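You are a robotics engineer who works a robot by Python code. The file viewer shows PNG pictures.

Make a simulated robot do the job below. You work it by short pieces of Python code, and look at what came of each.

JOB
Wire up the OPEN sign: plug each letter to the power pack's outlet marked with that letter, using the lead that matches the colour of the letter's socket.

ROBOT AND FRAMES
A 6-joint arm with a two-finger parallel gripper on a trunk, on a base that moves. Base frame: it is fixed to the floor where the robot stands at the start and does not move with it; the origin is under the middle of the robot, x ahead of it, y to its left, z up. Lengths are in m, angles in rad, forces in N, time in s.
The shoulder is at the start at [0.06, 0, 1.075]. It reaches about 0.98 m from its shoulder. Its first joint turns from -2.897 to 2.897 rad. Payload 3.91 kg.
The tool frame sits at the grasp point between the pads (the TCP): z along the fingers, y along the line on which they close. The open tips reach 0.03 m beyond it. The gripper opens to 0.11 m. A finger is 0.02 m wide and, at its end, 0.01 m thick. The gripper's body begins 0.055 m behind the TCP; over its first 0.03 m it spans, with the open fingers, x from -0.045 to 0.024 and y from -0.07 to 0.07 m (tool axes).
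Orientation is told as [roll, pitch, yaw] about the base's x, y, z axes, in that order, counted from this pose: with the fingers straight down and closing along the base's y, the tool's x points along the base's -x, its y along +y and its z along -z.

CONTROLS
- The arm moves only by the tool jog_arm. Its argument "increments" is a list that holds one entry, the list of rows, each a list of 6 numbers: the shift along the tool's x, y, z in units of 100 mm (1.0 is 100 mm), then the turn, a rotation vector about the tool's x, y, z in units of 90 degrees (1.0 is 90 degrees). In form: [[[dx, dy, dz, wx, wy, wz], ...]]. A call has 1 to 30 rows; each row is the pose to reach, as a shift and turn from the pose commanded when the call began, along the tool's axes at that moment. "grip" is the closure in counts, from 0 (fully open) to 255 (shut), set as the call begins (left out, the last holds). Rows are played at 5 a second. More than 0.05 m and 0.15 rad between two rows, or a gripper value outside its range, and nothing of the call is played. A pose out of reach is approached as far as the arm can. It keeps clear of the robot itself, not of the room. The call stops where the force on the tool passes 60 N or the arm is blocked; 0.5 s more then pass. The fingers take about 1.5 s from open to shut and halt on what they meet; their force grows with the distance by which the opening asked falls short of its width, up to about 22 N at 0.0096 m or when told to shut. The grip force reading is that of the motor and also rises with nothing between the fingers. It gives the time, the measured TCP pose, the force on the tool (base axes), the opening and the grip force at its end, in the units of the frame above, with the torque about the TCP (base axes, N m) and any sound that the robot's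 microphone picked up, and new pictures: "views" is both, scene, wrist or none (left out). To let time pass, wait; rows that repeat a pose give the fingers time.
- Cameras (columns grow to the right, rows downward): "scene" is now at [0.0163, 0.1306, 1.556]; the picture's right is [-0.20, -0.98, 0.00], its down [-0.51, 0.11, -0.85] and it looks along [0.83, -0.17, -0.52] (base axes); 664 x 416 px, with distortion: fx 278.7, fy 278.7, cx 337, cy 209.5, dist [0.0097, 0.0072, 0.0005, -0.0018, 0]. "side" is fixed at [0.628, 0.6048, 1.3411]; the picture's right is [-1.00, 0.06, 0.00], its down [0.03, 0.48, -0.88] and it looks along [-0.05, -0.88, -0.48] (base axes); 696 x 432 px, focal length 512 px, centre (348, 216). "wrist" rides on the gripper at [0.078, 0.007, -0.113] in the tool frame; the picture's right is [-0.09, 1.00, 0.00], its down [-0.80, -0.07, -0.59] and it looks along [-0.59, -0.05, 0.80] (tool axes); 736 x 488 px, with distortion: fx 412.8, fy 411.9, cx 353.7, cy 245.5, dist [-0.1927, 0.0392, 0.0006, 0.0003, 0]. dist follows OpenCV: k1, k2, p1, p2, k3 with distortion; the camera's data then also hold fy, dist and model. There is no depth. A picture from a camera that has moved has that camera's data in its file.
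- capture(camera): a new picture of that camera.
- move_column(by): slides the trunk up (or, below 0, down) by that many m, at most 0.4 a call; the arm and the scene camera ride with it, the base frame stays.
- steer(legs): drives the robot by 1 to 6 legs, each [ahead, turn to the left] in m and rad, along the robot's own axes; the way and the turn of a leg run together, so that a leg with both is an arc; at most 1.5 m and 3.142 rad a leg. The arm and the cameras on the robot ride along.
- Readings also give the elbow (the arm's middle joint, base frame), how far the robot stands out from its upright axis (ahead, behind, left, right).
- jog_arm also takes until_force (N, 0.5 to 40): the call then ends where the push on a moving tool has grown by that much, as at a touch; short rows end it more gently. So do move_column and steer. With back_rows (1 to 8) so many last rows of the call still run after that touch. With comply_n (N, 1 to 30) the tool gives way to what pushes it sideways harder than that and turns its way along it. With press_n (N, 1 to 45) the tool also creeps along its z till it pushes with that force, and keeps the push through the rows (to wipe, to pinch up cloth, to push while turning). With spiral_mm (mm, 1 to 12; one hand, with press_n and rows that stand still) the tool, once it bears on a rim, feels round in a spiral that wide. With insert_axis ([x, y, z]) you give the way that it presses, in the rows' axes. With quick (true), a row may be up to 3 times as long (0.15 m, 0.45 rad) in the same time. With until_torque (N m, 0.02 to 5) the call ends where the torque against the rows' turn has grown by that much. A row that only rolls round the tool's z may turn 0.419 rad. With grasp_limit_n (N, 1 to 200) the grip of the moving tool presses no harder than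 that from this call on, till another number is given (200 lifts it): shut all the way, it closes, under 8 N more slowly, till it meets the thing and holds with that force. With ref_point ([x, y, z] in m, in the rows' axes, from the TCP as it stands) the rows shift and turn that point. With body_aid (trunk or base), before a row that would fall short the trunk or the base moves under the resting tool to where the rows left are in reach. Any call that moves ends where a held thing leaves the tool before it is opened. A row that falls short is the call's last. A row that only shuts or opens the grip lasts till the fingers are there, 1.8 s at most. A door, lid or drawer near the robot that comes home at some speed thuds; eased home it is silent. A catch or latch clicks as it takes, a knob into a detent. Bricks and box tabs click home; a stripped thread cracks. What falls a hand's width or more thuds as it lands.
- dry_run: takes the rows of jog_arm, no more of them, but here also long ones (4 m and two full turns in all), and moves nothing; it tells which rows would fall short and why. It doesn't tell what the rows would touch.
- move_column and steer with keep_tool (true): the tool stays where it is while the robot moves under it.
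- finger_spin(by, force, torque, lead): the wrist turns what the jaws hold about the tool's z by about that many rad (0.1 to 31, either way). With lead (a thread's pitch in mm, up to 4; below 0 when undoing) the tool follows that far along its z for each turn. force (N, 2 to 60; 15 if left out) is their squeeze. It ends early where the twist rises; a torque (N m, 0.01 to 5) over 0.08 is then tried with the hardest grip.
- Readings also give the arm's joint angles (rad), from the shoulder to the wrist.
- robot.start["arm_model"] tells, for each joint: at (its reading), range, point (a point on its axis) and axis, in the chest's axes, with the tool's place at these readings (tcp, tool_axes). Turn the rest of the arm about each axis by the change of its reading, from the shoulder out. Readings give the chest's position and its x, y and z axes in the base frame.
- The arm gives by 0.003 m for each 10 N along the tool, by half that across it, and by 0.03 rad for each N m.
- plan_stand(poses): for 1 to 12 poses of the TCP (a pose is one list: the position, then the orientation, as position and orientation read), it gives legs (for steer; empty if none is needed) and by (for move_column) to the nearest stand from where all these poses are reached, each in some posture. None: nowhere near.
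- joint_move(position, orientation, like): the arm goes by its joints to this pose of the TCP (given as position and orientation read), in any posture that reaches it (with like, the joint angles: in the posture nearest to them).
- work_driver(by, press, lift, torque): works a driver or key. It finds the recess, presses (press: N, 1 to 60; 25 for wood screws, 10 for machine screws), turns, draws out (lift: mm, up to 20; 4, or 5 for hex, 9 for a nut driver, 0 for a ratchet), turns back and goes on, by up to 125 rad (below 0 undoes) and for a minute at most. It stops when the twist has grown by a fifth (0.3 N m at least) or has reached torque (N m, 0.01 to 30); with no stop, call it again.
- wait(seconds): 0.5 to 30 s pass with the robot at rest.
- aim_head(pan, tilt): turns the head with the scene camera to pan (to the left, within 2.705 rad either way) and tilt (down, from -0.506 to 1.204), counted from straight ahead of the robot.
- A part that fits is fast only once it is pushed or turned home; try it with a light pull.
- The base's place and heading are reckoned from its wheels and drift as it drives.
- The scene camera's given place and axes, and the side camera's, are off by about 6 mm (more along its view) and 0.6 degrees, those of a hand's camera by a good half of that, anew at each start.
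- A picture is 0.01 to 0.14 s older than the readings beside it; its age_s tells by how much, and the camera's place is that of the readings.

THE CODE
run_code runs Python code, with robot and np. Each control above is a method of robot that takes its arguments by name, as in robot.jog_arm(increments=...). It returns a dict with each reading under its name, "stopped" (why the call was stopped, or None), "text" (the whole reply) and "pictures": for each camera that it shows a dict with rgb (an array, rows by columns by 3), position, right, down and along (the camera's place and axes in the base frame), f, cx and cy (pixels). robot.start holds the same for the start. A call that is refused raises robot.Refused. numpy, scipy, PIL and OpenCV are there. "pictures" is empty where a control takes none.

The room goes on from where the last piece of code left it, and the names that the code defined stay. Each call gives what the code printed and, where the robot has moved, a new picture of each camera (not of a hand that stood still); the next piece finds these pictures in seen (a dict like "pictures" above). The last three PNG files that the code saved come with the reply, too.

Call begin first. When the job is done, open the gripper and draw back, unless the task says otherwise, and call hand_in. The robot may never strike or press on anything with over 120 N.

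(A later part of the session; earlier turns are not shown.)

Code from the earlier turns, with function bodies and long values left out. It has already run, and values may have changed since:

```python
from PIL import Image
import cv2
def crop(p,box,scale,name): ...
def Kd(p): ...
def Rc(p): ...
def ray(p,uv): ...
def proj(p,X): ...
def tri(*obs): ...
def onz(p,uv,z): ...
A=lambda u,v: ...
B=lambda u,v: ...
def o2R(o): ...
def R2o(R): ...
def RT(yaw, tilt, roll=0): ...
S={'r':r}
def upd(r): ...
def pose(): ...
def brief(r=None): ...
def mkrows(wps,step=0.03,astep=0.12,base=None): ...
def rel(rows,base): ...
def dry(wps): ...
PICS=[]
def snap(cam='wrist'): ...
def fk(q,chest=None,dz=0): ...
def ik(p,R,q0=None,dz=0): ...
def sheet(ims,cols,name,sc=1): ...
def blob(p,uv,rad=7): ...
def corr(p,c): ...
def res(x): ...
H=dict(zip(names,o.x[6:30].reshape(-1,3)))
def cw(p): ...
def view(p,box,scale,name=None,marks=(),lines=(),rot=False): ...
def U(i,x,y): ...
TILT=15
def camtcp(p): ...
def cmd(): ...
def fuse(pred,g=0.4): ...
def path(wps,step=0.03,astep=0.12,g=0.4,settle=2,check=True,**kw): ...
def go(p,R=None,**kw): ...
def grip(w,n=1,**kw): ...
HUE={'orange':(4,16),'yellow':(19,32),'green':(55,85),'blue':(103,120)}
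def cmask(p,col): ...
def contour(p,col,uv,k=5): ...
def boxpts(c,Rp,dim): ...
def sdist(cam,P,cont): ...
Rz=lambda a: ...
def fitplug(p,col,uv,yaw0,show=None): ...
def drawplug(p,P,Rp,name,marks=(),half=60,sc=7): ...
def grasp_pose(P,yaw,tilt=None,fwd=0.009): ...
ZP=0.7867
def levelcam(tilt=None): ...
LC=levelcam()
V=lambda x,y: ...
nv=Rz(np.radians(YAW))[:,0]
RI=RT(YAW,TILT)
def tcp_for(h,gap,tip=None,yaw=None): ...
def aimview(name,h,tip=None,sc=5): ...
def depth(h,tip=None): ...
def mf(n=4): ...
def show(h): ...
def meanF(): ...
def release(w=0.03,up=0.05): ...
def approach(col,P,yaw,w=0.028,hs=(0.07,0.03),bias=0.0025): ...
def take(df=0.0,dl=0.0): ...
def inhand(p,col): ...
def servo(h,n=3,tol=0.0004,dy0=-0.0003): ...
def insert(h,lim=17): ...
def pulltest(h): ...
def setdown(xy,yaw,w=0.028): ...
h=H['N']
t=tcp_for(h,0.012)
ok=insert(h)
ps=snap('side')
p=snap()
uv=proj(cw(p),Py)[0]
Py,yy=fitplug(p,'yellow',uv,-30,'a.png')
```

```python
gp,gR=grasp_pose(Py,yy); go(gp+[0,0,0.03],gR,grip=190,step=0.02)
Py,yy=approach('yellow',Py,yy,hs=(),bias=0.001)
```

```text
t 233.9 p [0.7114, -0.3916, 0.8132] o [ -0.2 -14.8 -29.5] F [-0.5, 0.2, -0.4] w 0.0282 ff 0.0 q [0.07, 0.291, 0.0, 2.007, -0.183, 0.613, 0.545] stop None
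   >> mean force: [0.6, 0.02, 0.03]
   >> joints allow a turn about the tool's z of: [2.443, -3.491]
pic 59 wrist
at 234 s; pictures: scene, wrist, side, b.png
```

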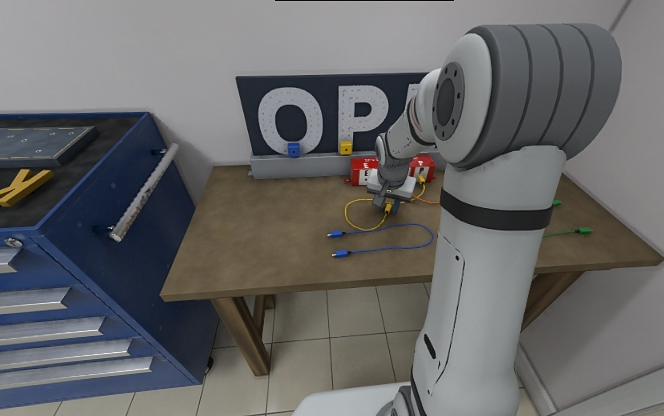

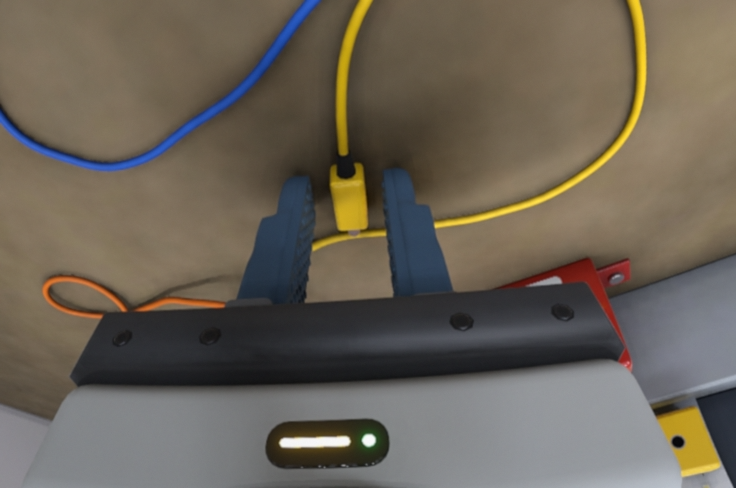

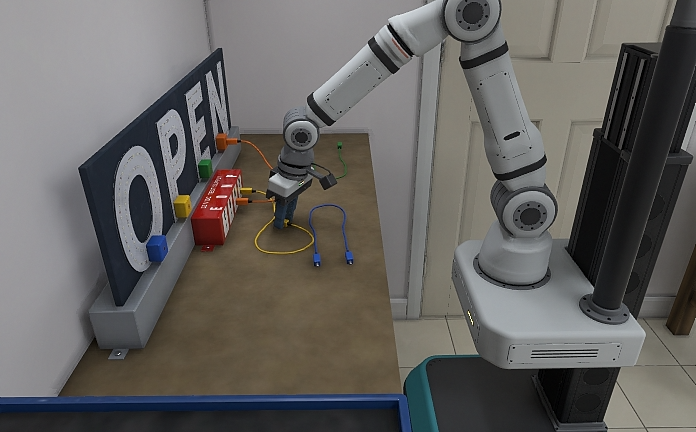

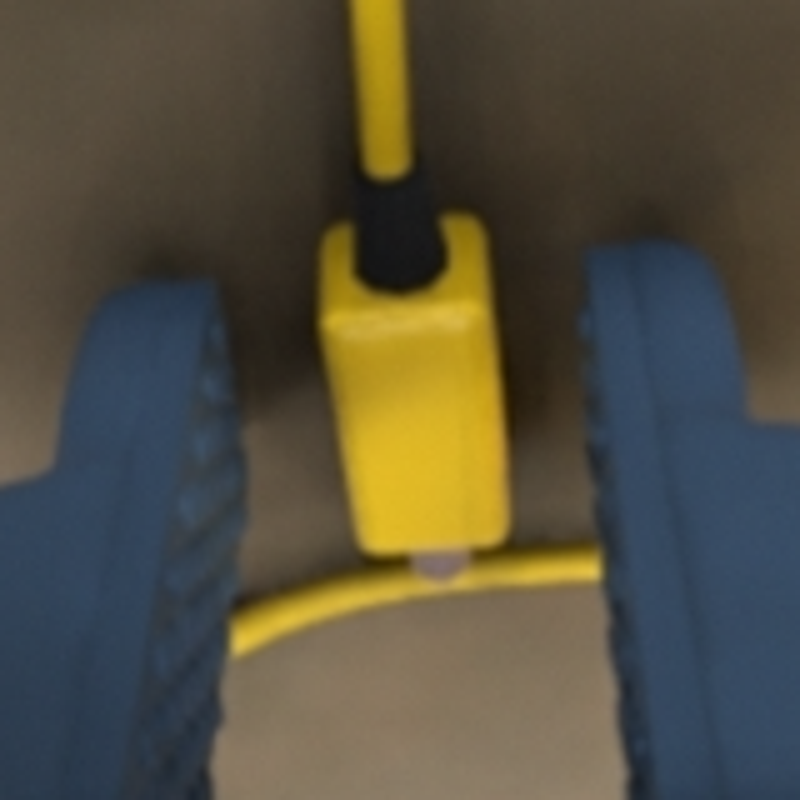

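```python
take(-0.0025,0.0008); TIP=inhand(PICS[-1],'yellow'); print(TIP); Image.open('a.png').save('c.png')
h=H['P']; t=tcp_for(h,0.012)
path([((0.72,-0.33,1.02),RT(-10,TILT)),((0.78,-0.22,1.0),RI),((0.80,-0.24,0.93),RI),(t-nv*0.02,RI),(t,RI)],step=0.015,astep=0.1); brief(); print(t)
p=aimview('a.png',h)
ps=snap('side'); view(ps,(150,80,380,340),4,'b.png')
```

```text
t 236.3 p [0.7105, -0.3913, 0.8132] o [  0.2 -14.8 -29.6] F [-0.3, -0.2, 0.3] w 0.0119 ff 22.5 q [0.07, 0.29, 0.0, 2.012, -0.169, 0.609, 0.534] stop None
   >> mean force: [-0.03, -0.13, 0.31]
   >> joints allow a turn about the tool's z of: [2.443, -3.491]
grasp z 0.8130678737431456
t 237.6 p [0.7015, -0.3855, 0.8438] o [  0.2 -14.8 -29.6] F [0.4, -0.5, 0.5] w 0.0119 ff 21.9 q [0.063, 0.227, 0.0, 2.002, -0.157, 0.681, 0.524] stop None
   >> mean force: [0.37, 0.03, 0.12]
   >> joints allow a turn about the tool's z of: [2.443, -3.491]
pic 60 wrist
front edge row 232.8 [ 0.0222  0.     -0.0199]
[ 0.0321  0.     -0.0264]
t 245.7 p [0.8448, -0.2986, 0.9041] o [  0.  -15.3  -2.9] F [0.1, 0.0, 0.6] w 0.0119 ff 22.5 q [-0.073, 0.469, 0.0, 1.459, -0.03, 0.944, 0.099] stop None
   >> mean force: [0.29, -0.19, -0.38]
   >> joints allow a turn about the tool's z of: [2.793, -2.967]
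[ 0.8443 -0.2993  0.9065]
pic 61 wrist
hole pred [355.7003 252.597 ] seen [354.8 252.8] axis [array([352.0953, 235.7259]), array([354.2746, 251.6165])]
pic 62 side
at 246 s; pictures: scene, wrist, side, c.png, a.png, b.png
```

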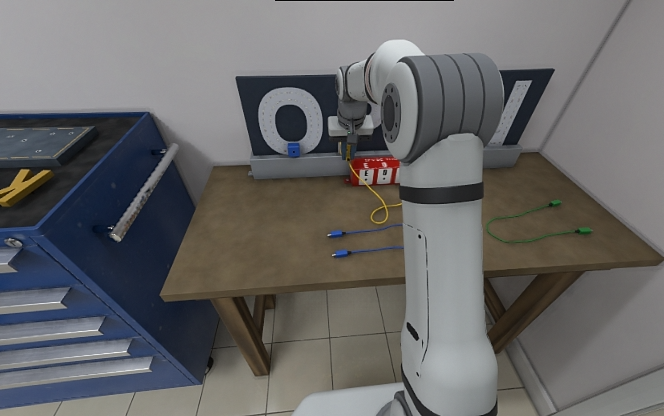

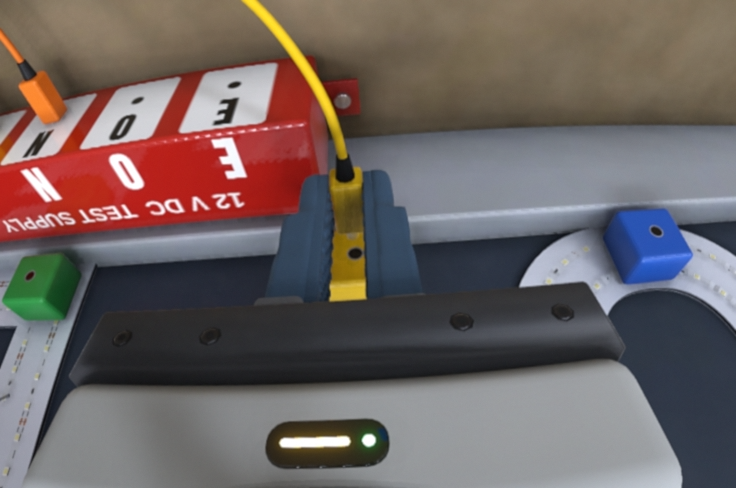

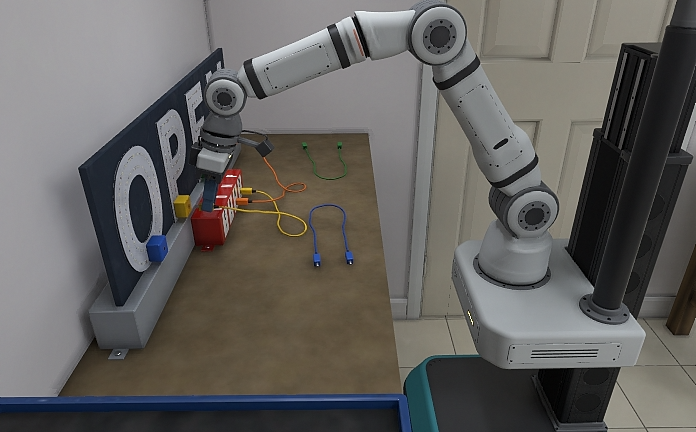

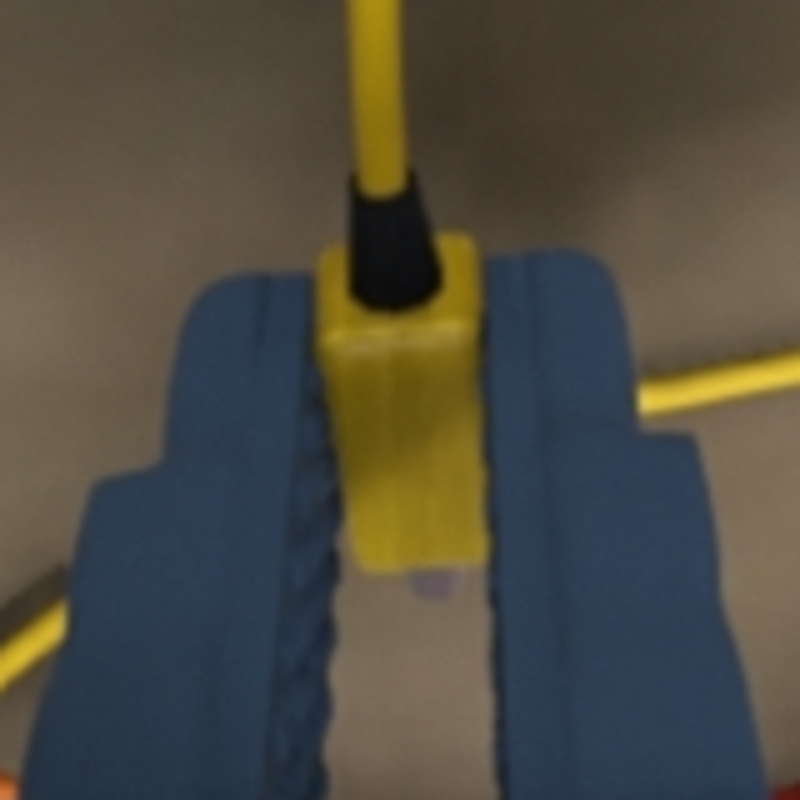

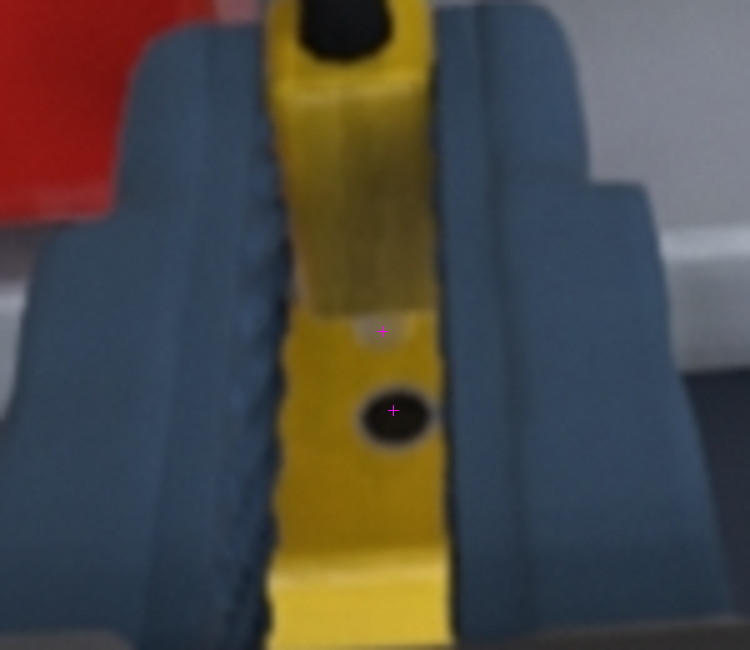

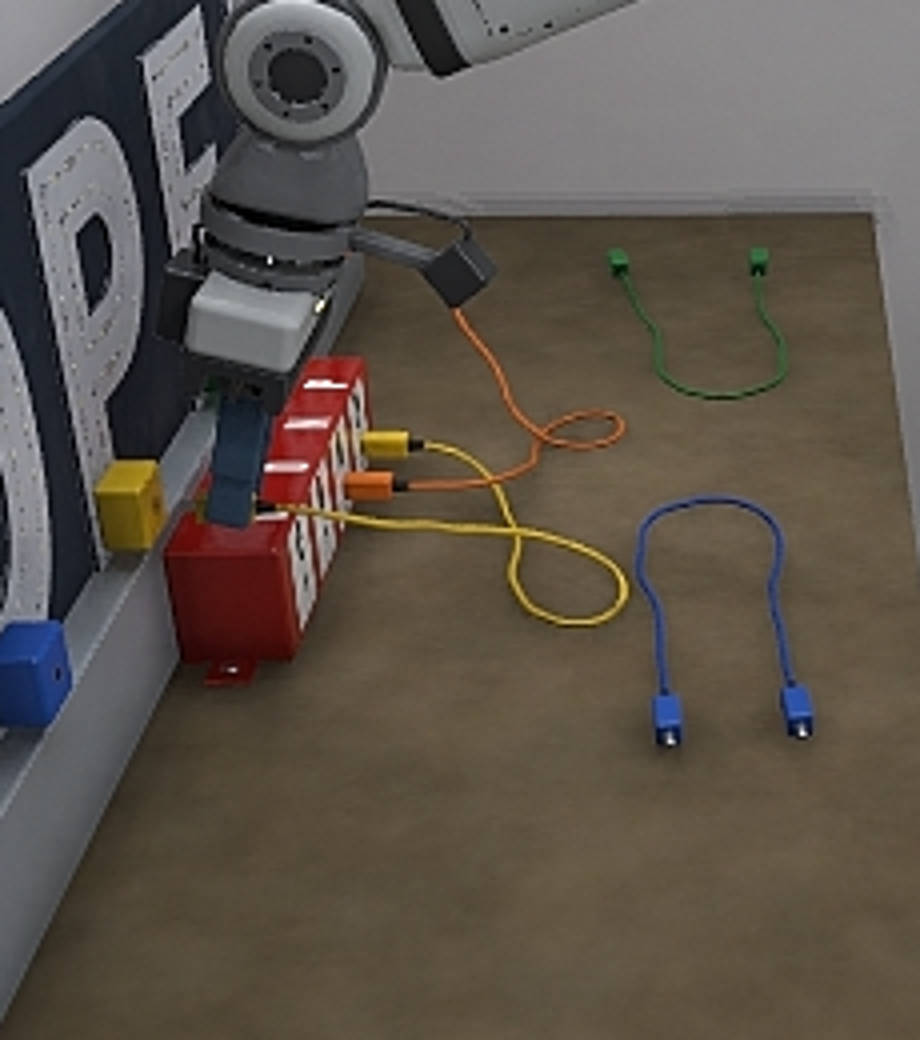

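```python
servo(h,n=4,tol=0.00035,dy0=-0.0003); ok=insert(h)
if ok: pulltest(h)
ps=snap('side'); view(ps,(160,140,280,260),8,'b.png')
```

```text
pic 63 wrist
gap 11.6 uv [354.9 252.8] err y,z [0.   1.04]
pic 64 wrist
gap 12.0 uv [354.6 251.3] err y,z [-0.12 -0.14]
depth [-1.5 -0.3  1.2] F [-0.9, -0.1, -0.2] T [-0.02, 0.01, 0.02] w 0.0119 ['mean force: [-0.16, -0.01, -0.19]']
depth [-1.1 -0.8  0.4] F [-0.4, -0.2, -1.4] T [-0.01, 0.03, -0.06] w 0.012 ['mean force: [0.03, -0.27, -0.49]']
depth [ 1.1 -1.7  0.3] F [-1.9, 1.2, -1.2] T [0.06, 0.09, -0.01] w 0.0119 ['mean force: [-2.38, 0.13, -2.02]']
depth [ 2.8 -1.2  0.4] F [-3.8, -1.6, -0.9] T [-0.07, 0.13, -0.07] w 0.0119 ['mean force: [-3.37, -1.88, -1.29]']
depth [ 4.4 -0.5  0.3] F [-4.3, 0.0, -1.3] T [0.03, 0.14, 0.01] w 0.0119 ['mean force: [-4.47, 0.4, -0.92]']
depth [ 4.8 -0.6  0.2] F [-5.0, -0.1, -1.5] T [0.04, 0.15, 0.01] w 0.0119 ['mean force: [-5.63, 0.22, -1.49]']
depth [3.9 0.  0.4] F [-7.1, 0.5, -1.1] T [0.02, 0.22, 0.03] w 0.0119 ['mean force: [-7.44, 0.47, -1.28]']
depth [ 5.1 -0.   1.3] F [-10.9, -0.5, -0.2] T [-0.04, 0.3, -0.02] w 0.0119 ['mean force: [-10.2, -1.08, -1.07]']
depth [ 7.6  0.2 -0.3] F [-9.3, -0.5, -1.2] T [-0.05, 0.25, -0.05] w 0.0119 ['mean force: [-8.76, -1.04, -1.01]']
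depth [ 8.7 -0.2 -0.5] F [-8.3, 0.5, -0.5] T [0.01, 0.25, -0.01] w 0.0119 ['mean force: [-9.27, 0.61, -1.12]', 'heard: snap']
depth [ 8.7 -0.2 -0.5] F [-12.5, 0.1, -0.7] T [0.0, 0.3, 0.03] w 0.0119 ['mean force: [-12.55, 0.92, -0.8]']
depth [ 8.7 -0.2 -0.5] F [-13.0, 0.5, -0.9] T [0.0, 0.33, 0.02] w 0.0119 ['mean force: [-12.55, 0.73, -0.66]']
depth [ 8.7 -0.2 -0.5] F [-17.2, 2.1, -3.6] T [0.02, 0.38, 0.06] w 0.0119 ['mean force: [-17.2, 1.96, -2.47]']
snapped True
depth [ 8.7 -0.2 -0.5] F [-9.5, 0.1, -3.7] T [0.04, 0.27, 0.07] w 0.0119 ['mean force: [-9.92, 0.8, -2.88]']
depth [ 8.9 -0.3 -0.5] F [0.4, 2.2, 0.3] T [0.07, 0.02, 0.07] w 0.0119 ['mean force: [-0.64, 2.45, -1.07]']
depth [ 8.8 -0.2 -0.4] F [-1.4, 2.3, -1.6] T [0.08, 0.06, 0.05] w 0.0119 ['mean force: [-0.75, 2.53, -1.87]']
depth [ 8.7 -0.2 -0.5] F [4.9, 1.7, -3.2] T [0.09, -0.08, 0.07] w 0.0119 ['mean force: [4.7, 1.98, -2.38]']
pic 65 side
at 267 s; pictures: scene, wrist, side, a.png, b.png
```

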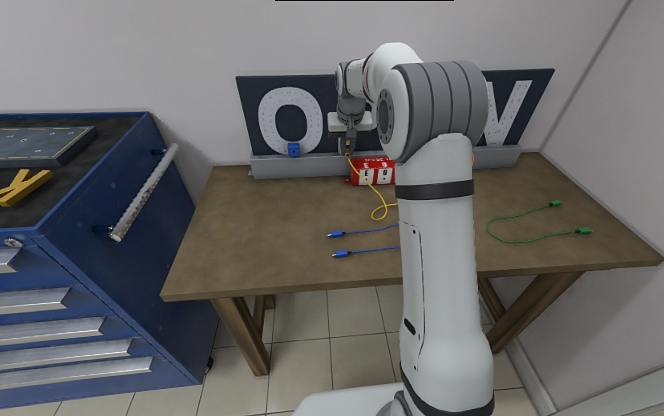

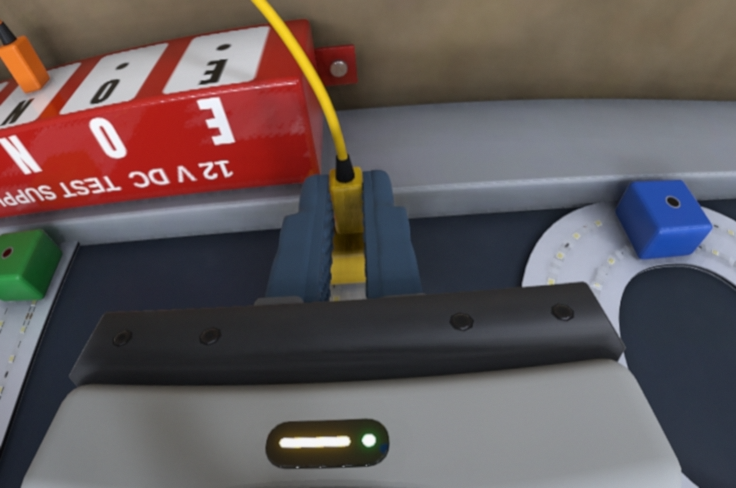

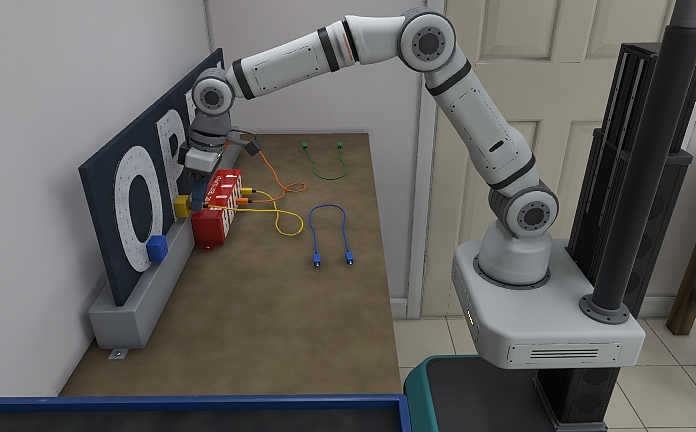

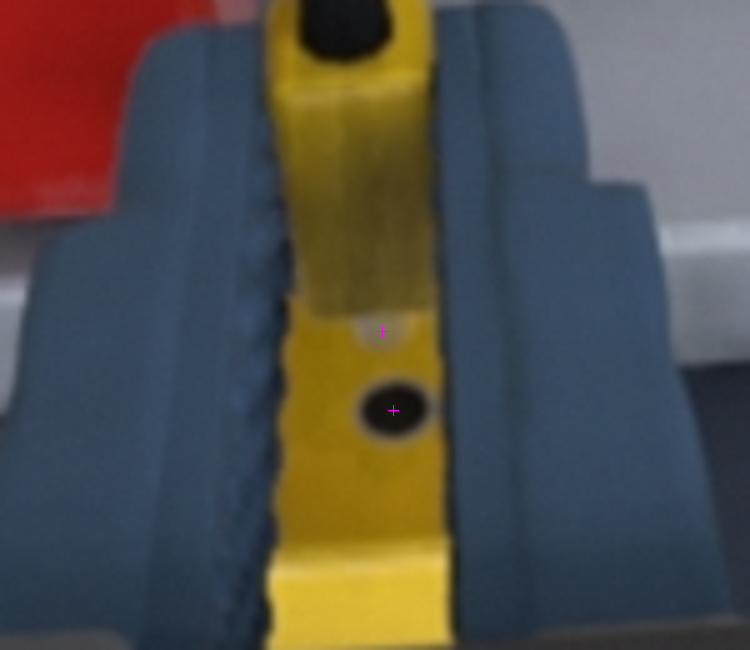

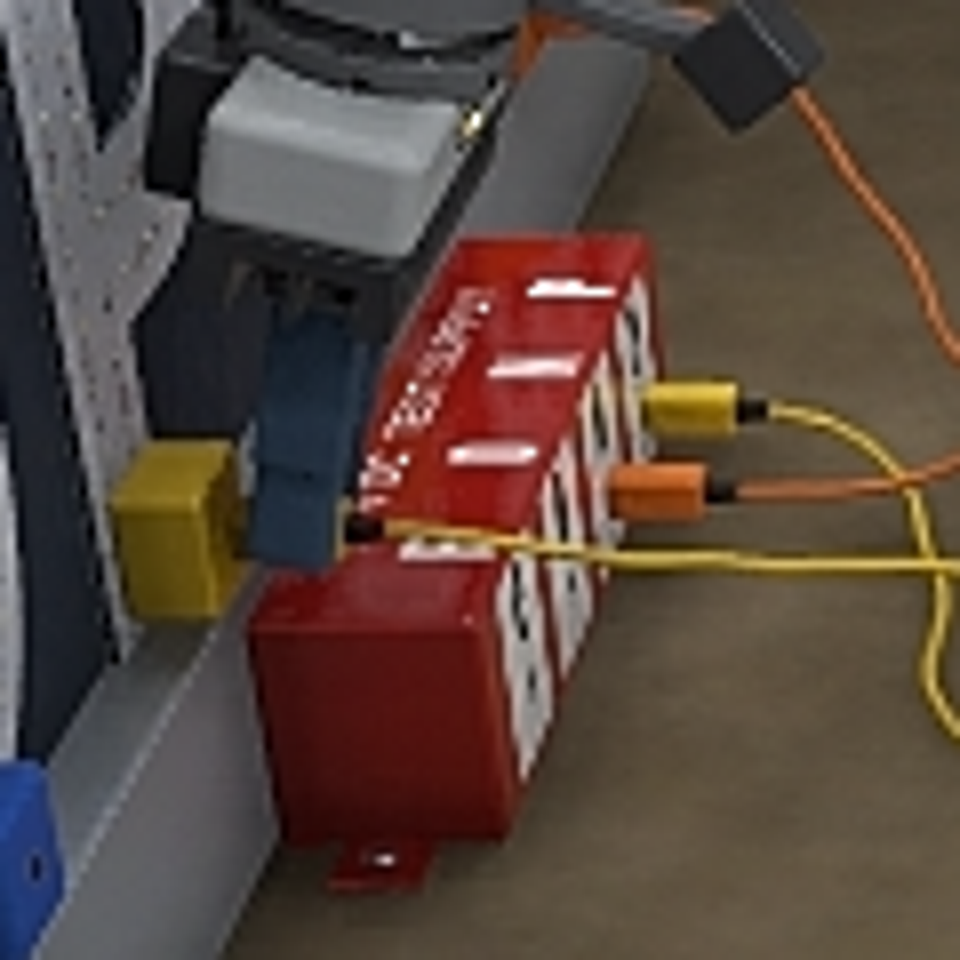

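```python
release()
go((0.76,-0.36,0.96),RT(-3,12),grip=0); pa=snap(); Image.fromarray(pa['rgb']).save('a.png')
go((0.74,-0.30,0.95),RT(-40,15)); pb=snap()
ps=snap('side'); view(ps,(160,140,330,280),6,'b.png')
```

```text
before release [-0.85  0.17  0.44]
width 0.0301 [ 0.11 -0.52  0.06]
[]
pic 66 wrist
pic 67 wrist
pic 68 side
at 274 s; pictures: scene, wrist, side, a.png, b.png
```

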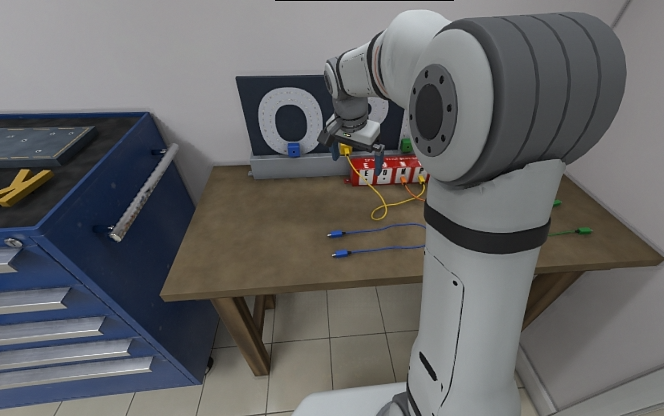

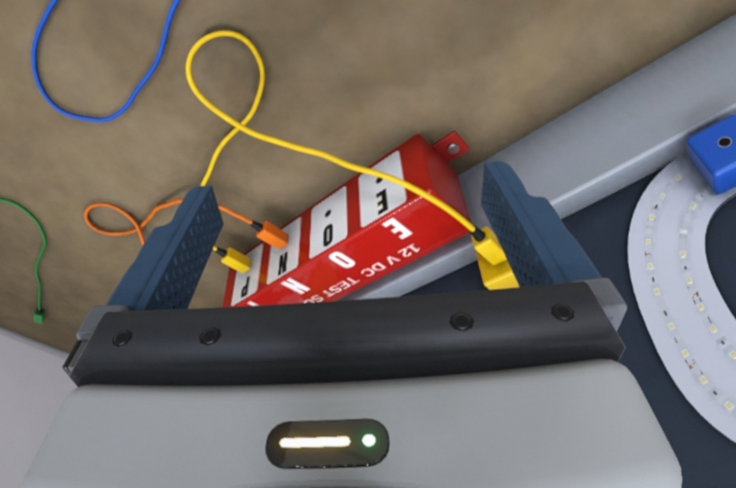

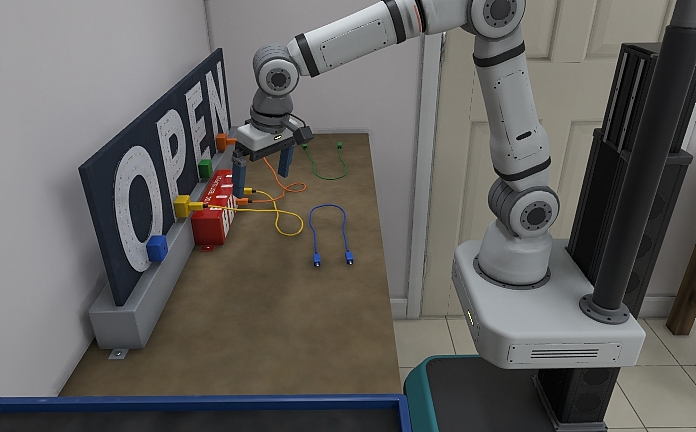

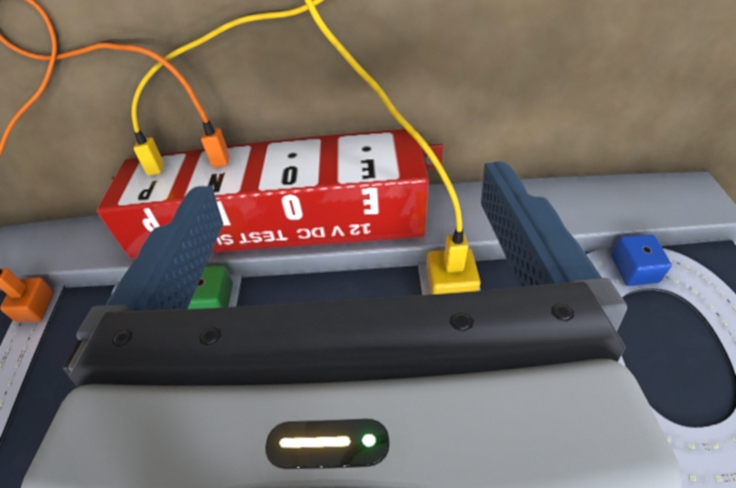

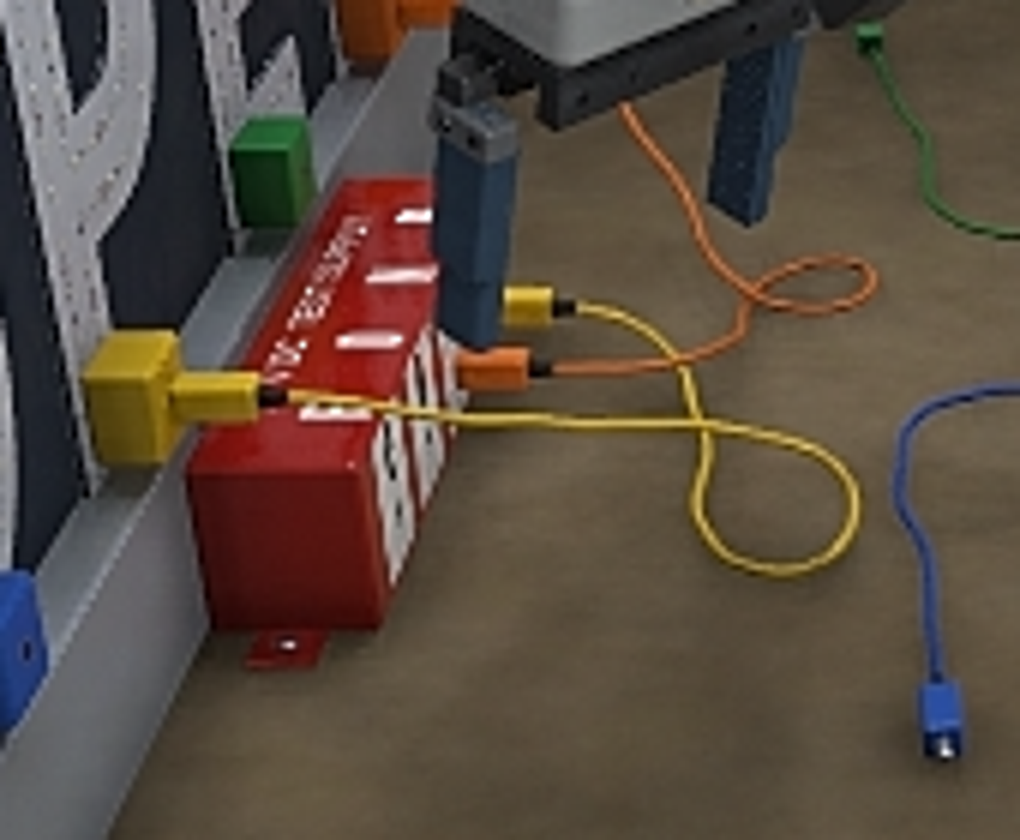

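```python
ca=[(459,228),(456,205),(443,175),(420,142),(400,118),(378,90),(350,60),(325,30),(312,8)]
cb=np.array([(475,232),(455,213),(425,194),(395,180),(365,171),(335,160),(305,150),(270,139),(242,128),(215,110),(195,90)],float)
cbd=np.concatenate([np.linspace(cb[i],cb[i+1],30) for i in range(len(cb)-1)])
for uv in ca:
    best=min(((tri((cw(pa),uv),(cw(pb),tuple(w)))) for w in cbd[::2]),key=lambda t:t[1][0]); print(uv,best[0],best[1],proj(ps,best[0])[0].round())
```

```text
(459, 228) [ 0.8541 -0.3002  0.8779] [0.0003, 0.0003] [204. 207.]
(456, 205) [ 0.8371 -0.3021  0.8728] [0.0002, 0.0002] [213. 208.]
(443, 175) [ 0.8181 -0.3094  0.8648] [0.0002, 0.0002] [224. 210.]
(420, 142) [ 0.7982 -0.3219  0.8557] [0.0002, 0.0002] [236. 211.]
(400, 118) [ 0.7846 -0.3324  0.8492] [0.0002, 0.0002] [243. 211.]
(378, 90) [ 0.768  -0.3433  0.8426] [0.0001, 0.0001] [252. 211.]
(350, 60) [ 0.7513 -0.357   0.8335] [0.0, 0.0] [261. 212.]
(325, 30) [ 0.7349 -0.3687  0.8258] [0.0003, 0.0003] [270. 212.]
(312, 8) [ 0.7213 -0.3737  0.8234] [0.0003, 0.0003] [276. 212.]
at 274 s; pictures: none, as the robot has not moved
```

```python
Pb=onz(ps,(316.5,258),0.787)+np.array([0.003,0.003,0]); print(Pb)
path([((0.68,-0.28,0.94),RT(20,TILT)),((0.63,-0.25,0.89),RT(80,TILT))]); p=snap()
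uv=proj(cw(p),Pb)[0]; print(uv)
Pb,yb=fitplug(p,'blue',uv,85)
Pb,yb=approach('blue',Pb,yb,hs=(0.035,),bias=0.002)
```

```text
[ 0.6405 -0.24    0.787 ]
pic 69 wrist
[328.8395 103.7577]
blue [ 0.6431 -0.2357  0.7867] 89.1 rms 1.89
pic 70 wrist
blue [ 0.6439 -0.2327  0.7867] 89.7 rms 3.04
t 281.2 p [0.644, -0.2434, 0.812] o [ -0.1 -15.1  89.7] F [-0.3, 0.3, -0.3] w 0.0279 ff 0.1 q [-0.084, 0.243, 0.0, 2.082, 0.36, 0.834, -1.77] stop None
   >> mean force: [0.43, -0.27, 0.05]
   >> joints allow a turn about the tool's z of: [4.712, -1.222]
pic 71 wrist
at 281 s; pictures: scene, wrist, side, a.png, b.png
```

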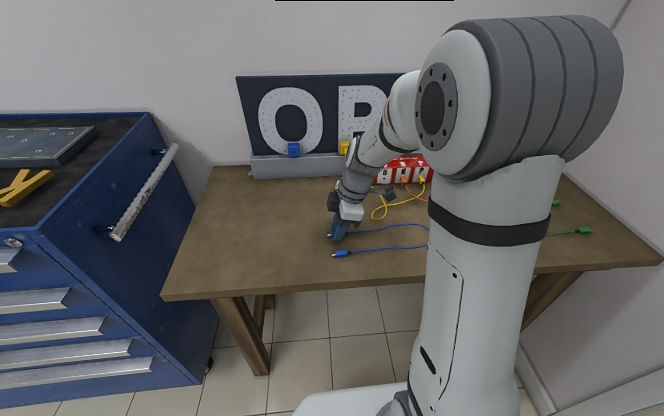

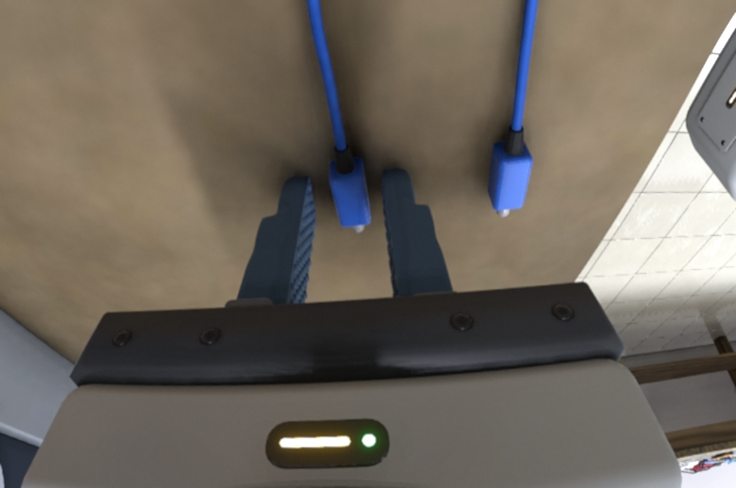

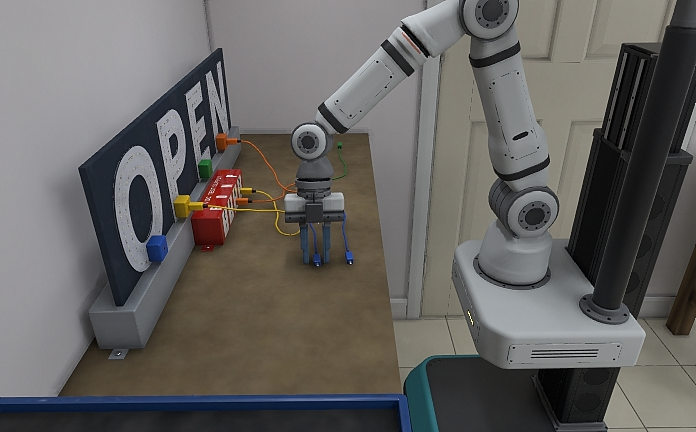

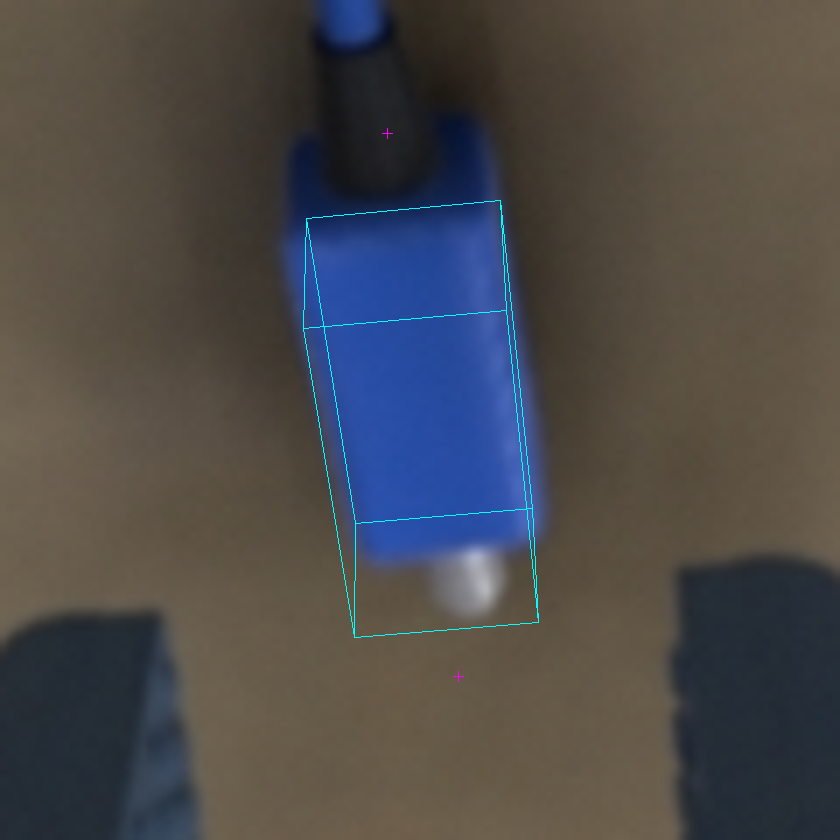

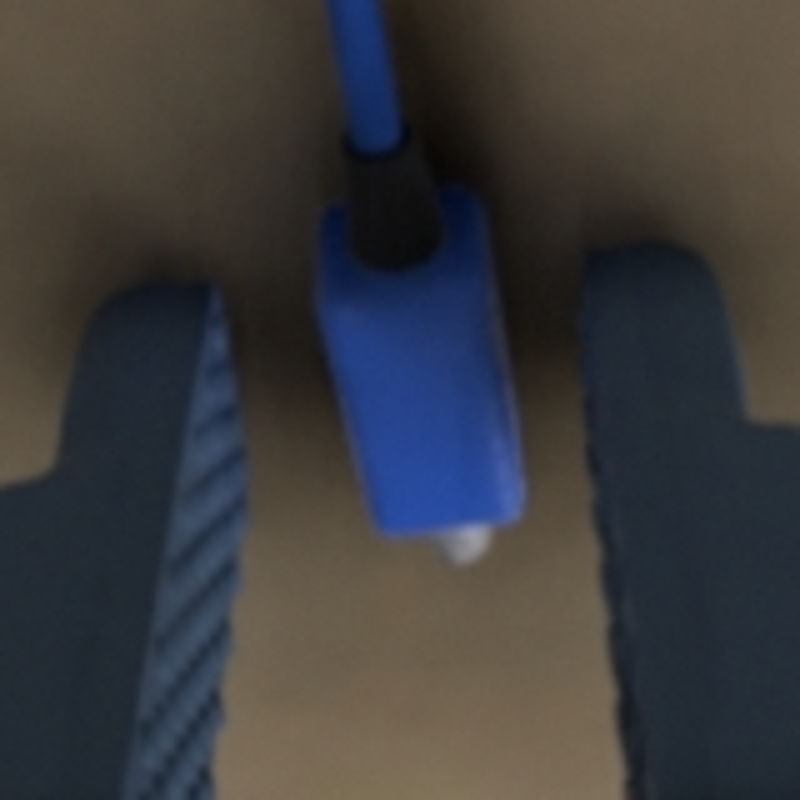

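```python
def nudge(df,dl,dyaw):
    p,R=cmd(); d=-R[:,0].copy(); d[2]=0; d/=np.linalg.norm(d); l=np.cross([0,0,1],d)
    go(p+d*df+l*dl,Rz(np.radians(dyaw))@R,settle=3,step=0.004); brief(); p=snap(); view(p,(266,120,426,280),5,'b.png')
nudge(-0.005,0.0005,3.5)
```

```text
t 282.3 p [0.6425, -0.2472, 0.8122] o [ -0.1 -15.2  93.1] F [0.0, 0.1, 0.5] w 0.0279 ff 0.1 q [-0.073, 0.246, 0.0, 2.08, 0.356, 0.85, -1.829] stop None
   >> mean force: [0.11, 0.26, -0.17]
   >> joints allow a turn about the tool's z of: [4.712, -1.047]
pic 72 wrist
at 282 s; pictures: scene, wrist, side, b.png
```

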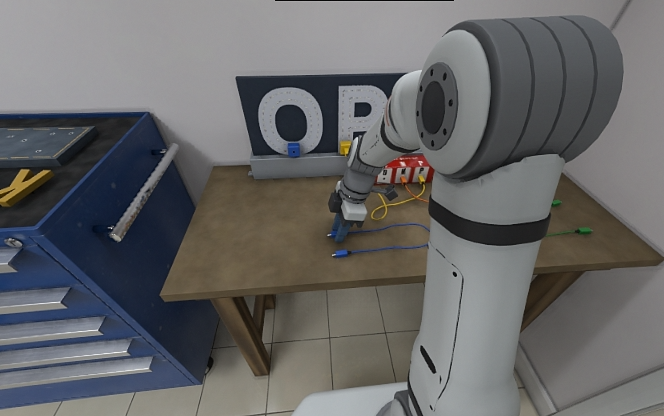

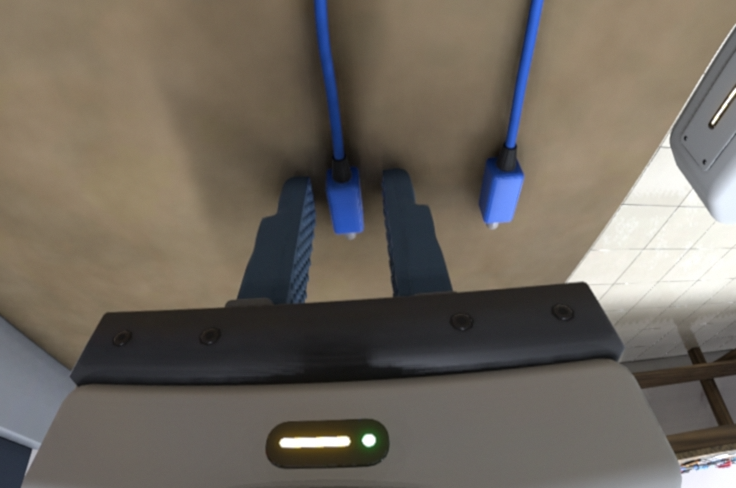

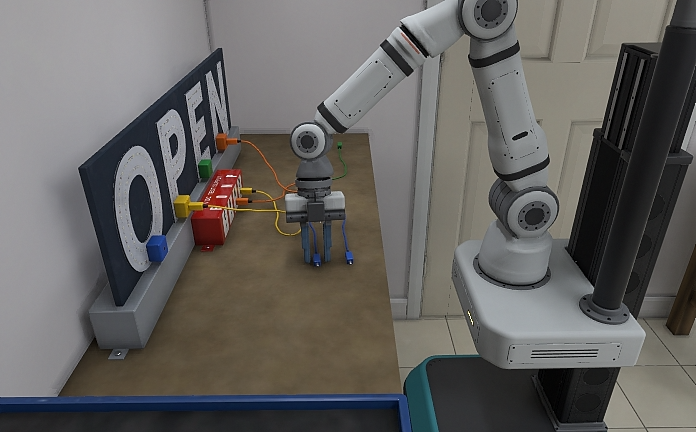

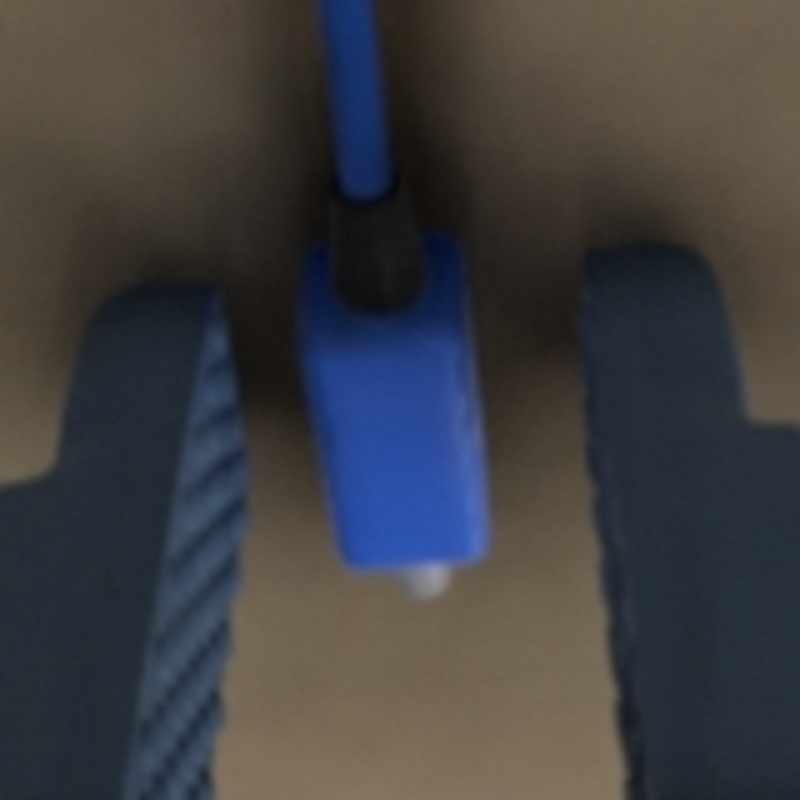

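```python
def inhand(p,col):
    im=p['rgb'].astype(float); hs=cv2.cvtColor(p['rgb'],cv2.COLOR_RGB2HSV).astype(int); a,b=HUE[col]
    m=((hs[...,0]>=a-3)&(hs[...,0]<=b+3)&(hs[...,1]>115))[:,346:356].mean(1)>0.5
    v=218
    while m[v]: v+=1
    ref=im[v-6:v-3,346:356].mean((0,1)); bg=im[v+2:v+3,346:356].mean((0,1)); dd=ref-bg
    a=[np.clip((im[k,346:356].mean(0)-bg)@dd/(dd@dd),0,1) for k in range(v-3,v+3)]
    edge=v-3-0.5+sum(a)
    zc=ZP-S['gz']; X=onz(LC,(350.5,edge),zc+0.0065)
    print('front edge row',round(edge,1),X); return np.array([X[0]+0.0099,0,zc])
take(0,-0.001); TIP=inhand(PICS[-1],'blue'); print(TIP)
h=H['pO']; t=tcp_for(h,0.012)
path([((0.65,-0.27,0.91),RT(70,TILT)),((0.70,-0.37,0.93),RT(20,TILT)),((t[0],t[1],0.90),RI)],step=0.015,astep=0.1); brief(); print(t)
ps=snap('side'); view(ps,(170,90,400,310),4.5,'b.png')
```

```text
t 285.1 p [0.643, -0.2471, 0.8124] o [ -0.1 -15.2  93.1] F [0.8, 0.9, 0.6] w 0.0119 ff 21.3 q [-0.073, 0.246, 0.0, 2.079, 0.354, 0.852, -1.829] stop None
   >> mean force: [-0.11, -0.19, -0.07]
   >> joints allow a turn about the tool's z of: [4.712, -1.047]
grasp z 0.8123143242458873
t 286.4 p [0.6439, -0.2572, 0.844] o [ -0.1 -15.2  93. ] F [-0.4, -0.3, 1.0] w 0.0119 ff 21.9 q [-0.051, 0.204, 0.0, 2.035, 0.33, 0.937, -1.813] stop None
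   >> mean force: [-0.24, -0.12, -0.09]
   >> joints allow a turn about the tool's z of: [4.712, -1.047]
pic 73 wrist
front edge row 231.6 [ 0.0205  0.0002 -0.0191]
[ 0.0304  0.     -0.0256]
t 291.3 p [0.7893, -0.4085, 0.9017] o [  0.  -15.3  -2.4] F [-0.2, 0.1, 0.2] w 0.0119 ff 22.0 q [0.133, 0.356, 0.0, 1.646, 0.044, 0.876, -0.154] stop None
   >> mean force: [0.25, 0.06, -0.66]
   >> joints allow a turn about the tool's z of: [3.142, -2.793]
[ 0.7879 -0.4086  0.8316]
pic 74 side
at 291 s; pictures: scene, wrist, side, a.png, b.png
```

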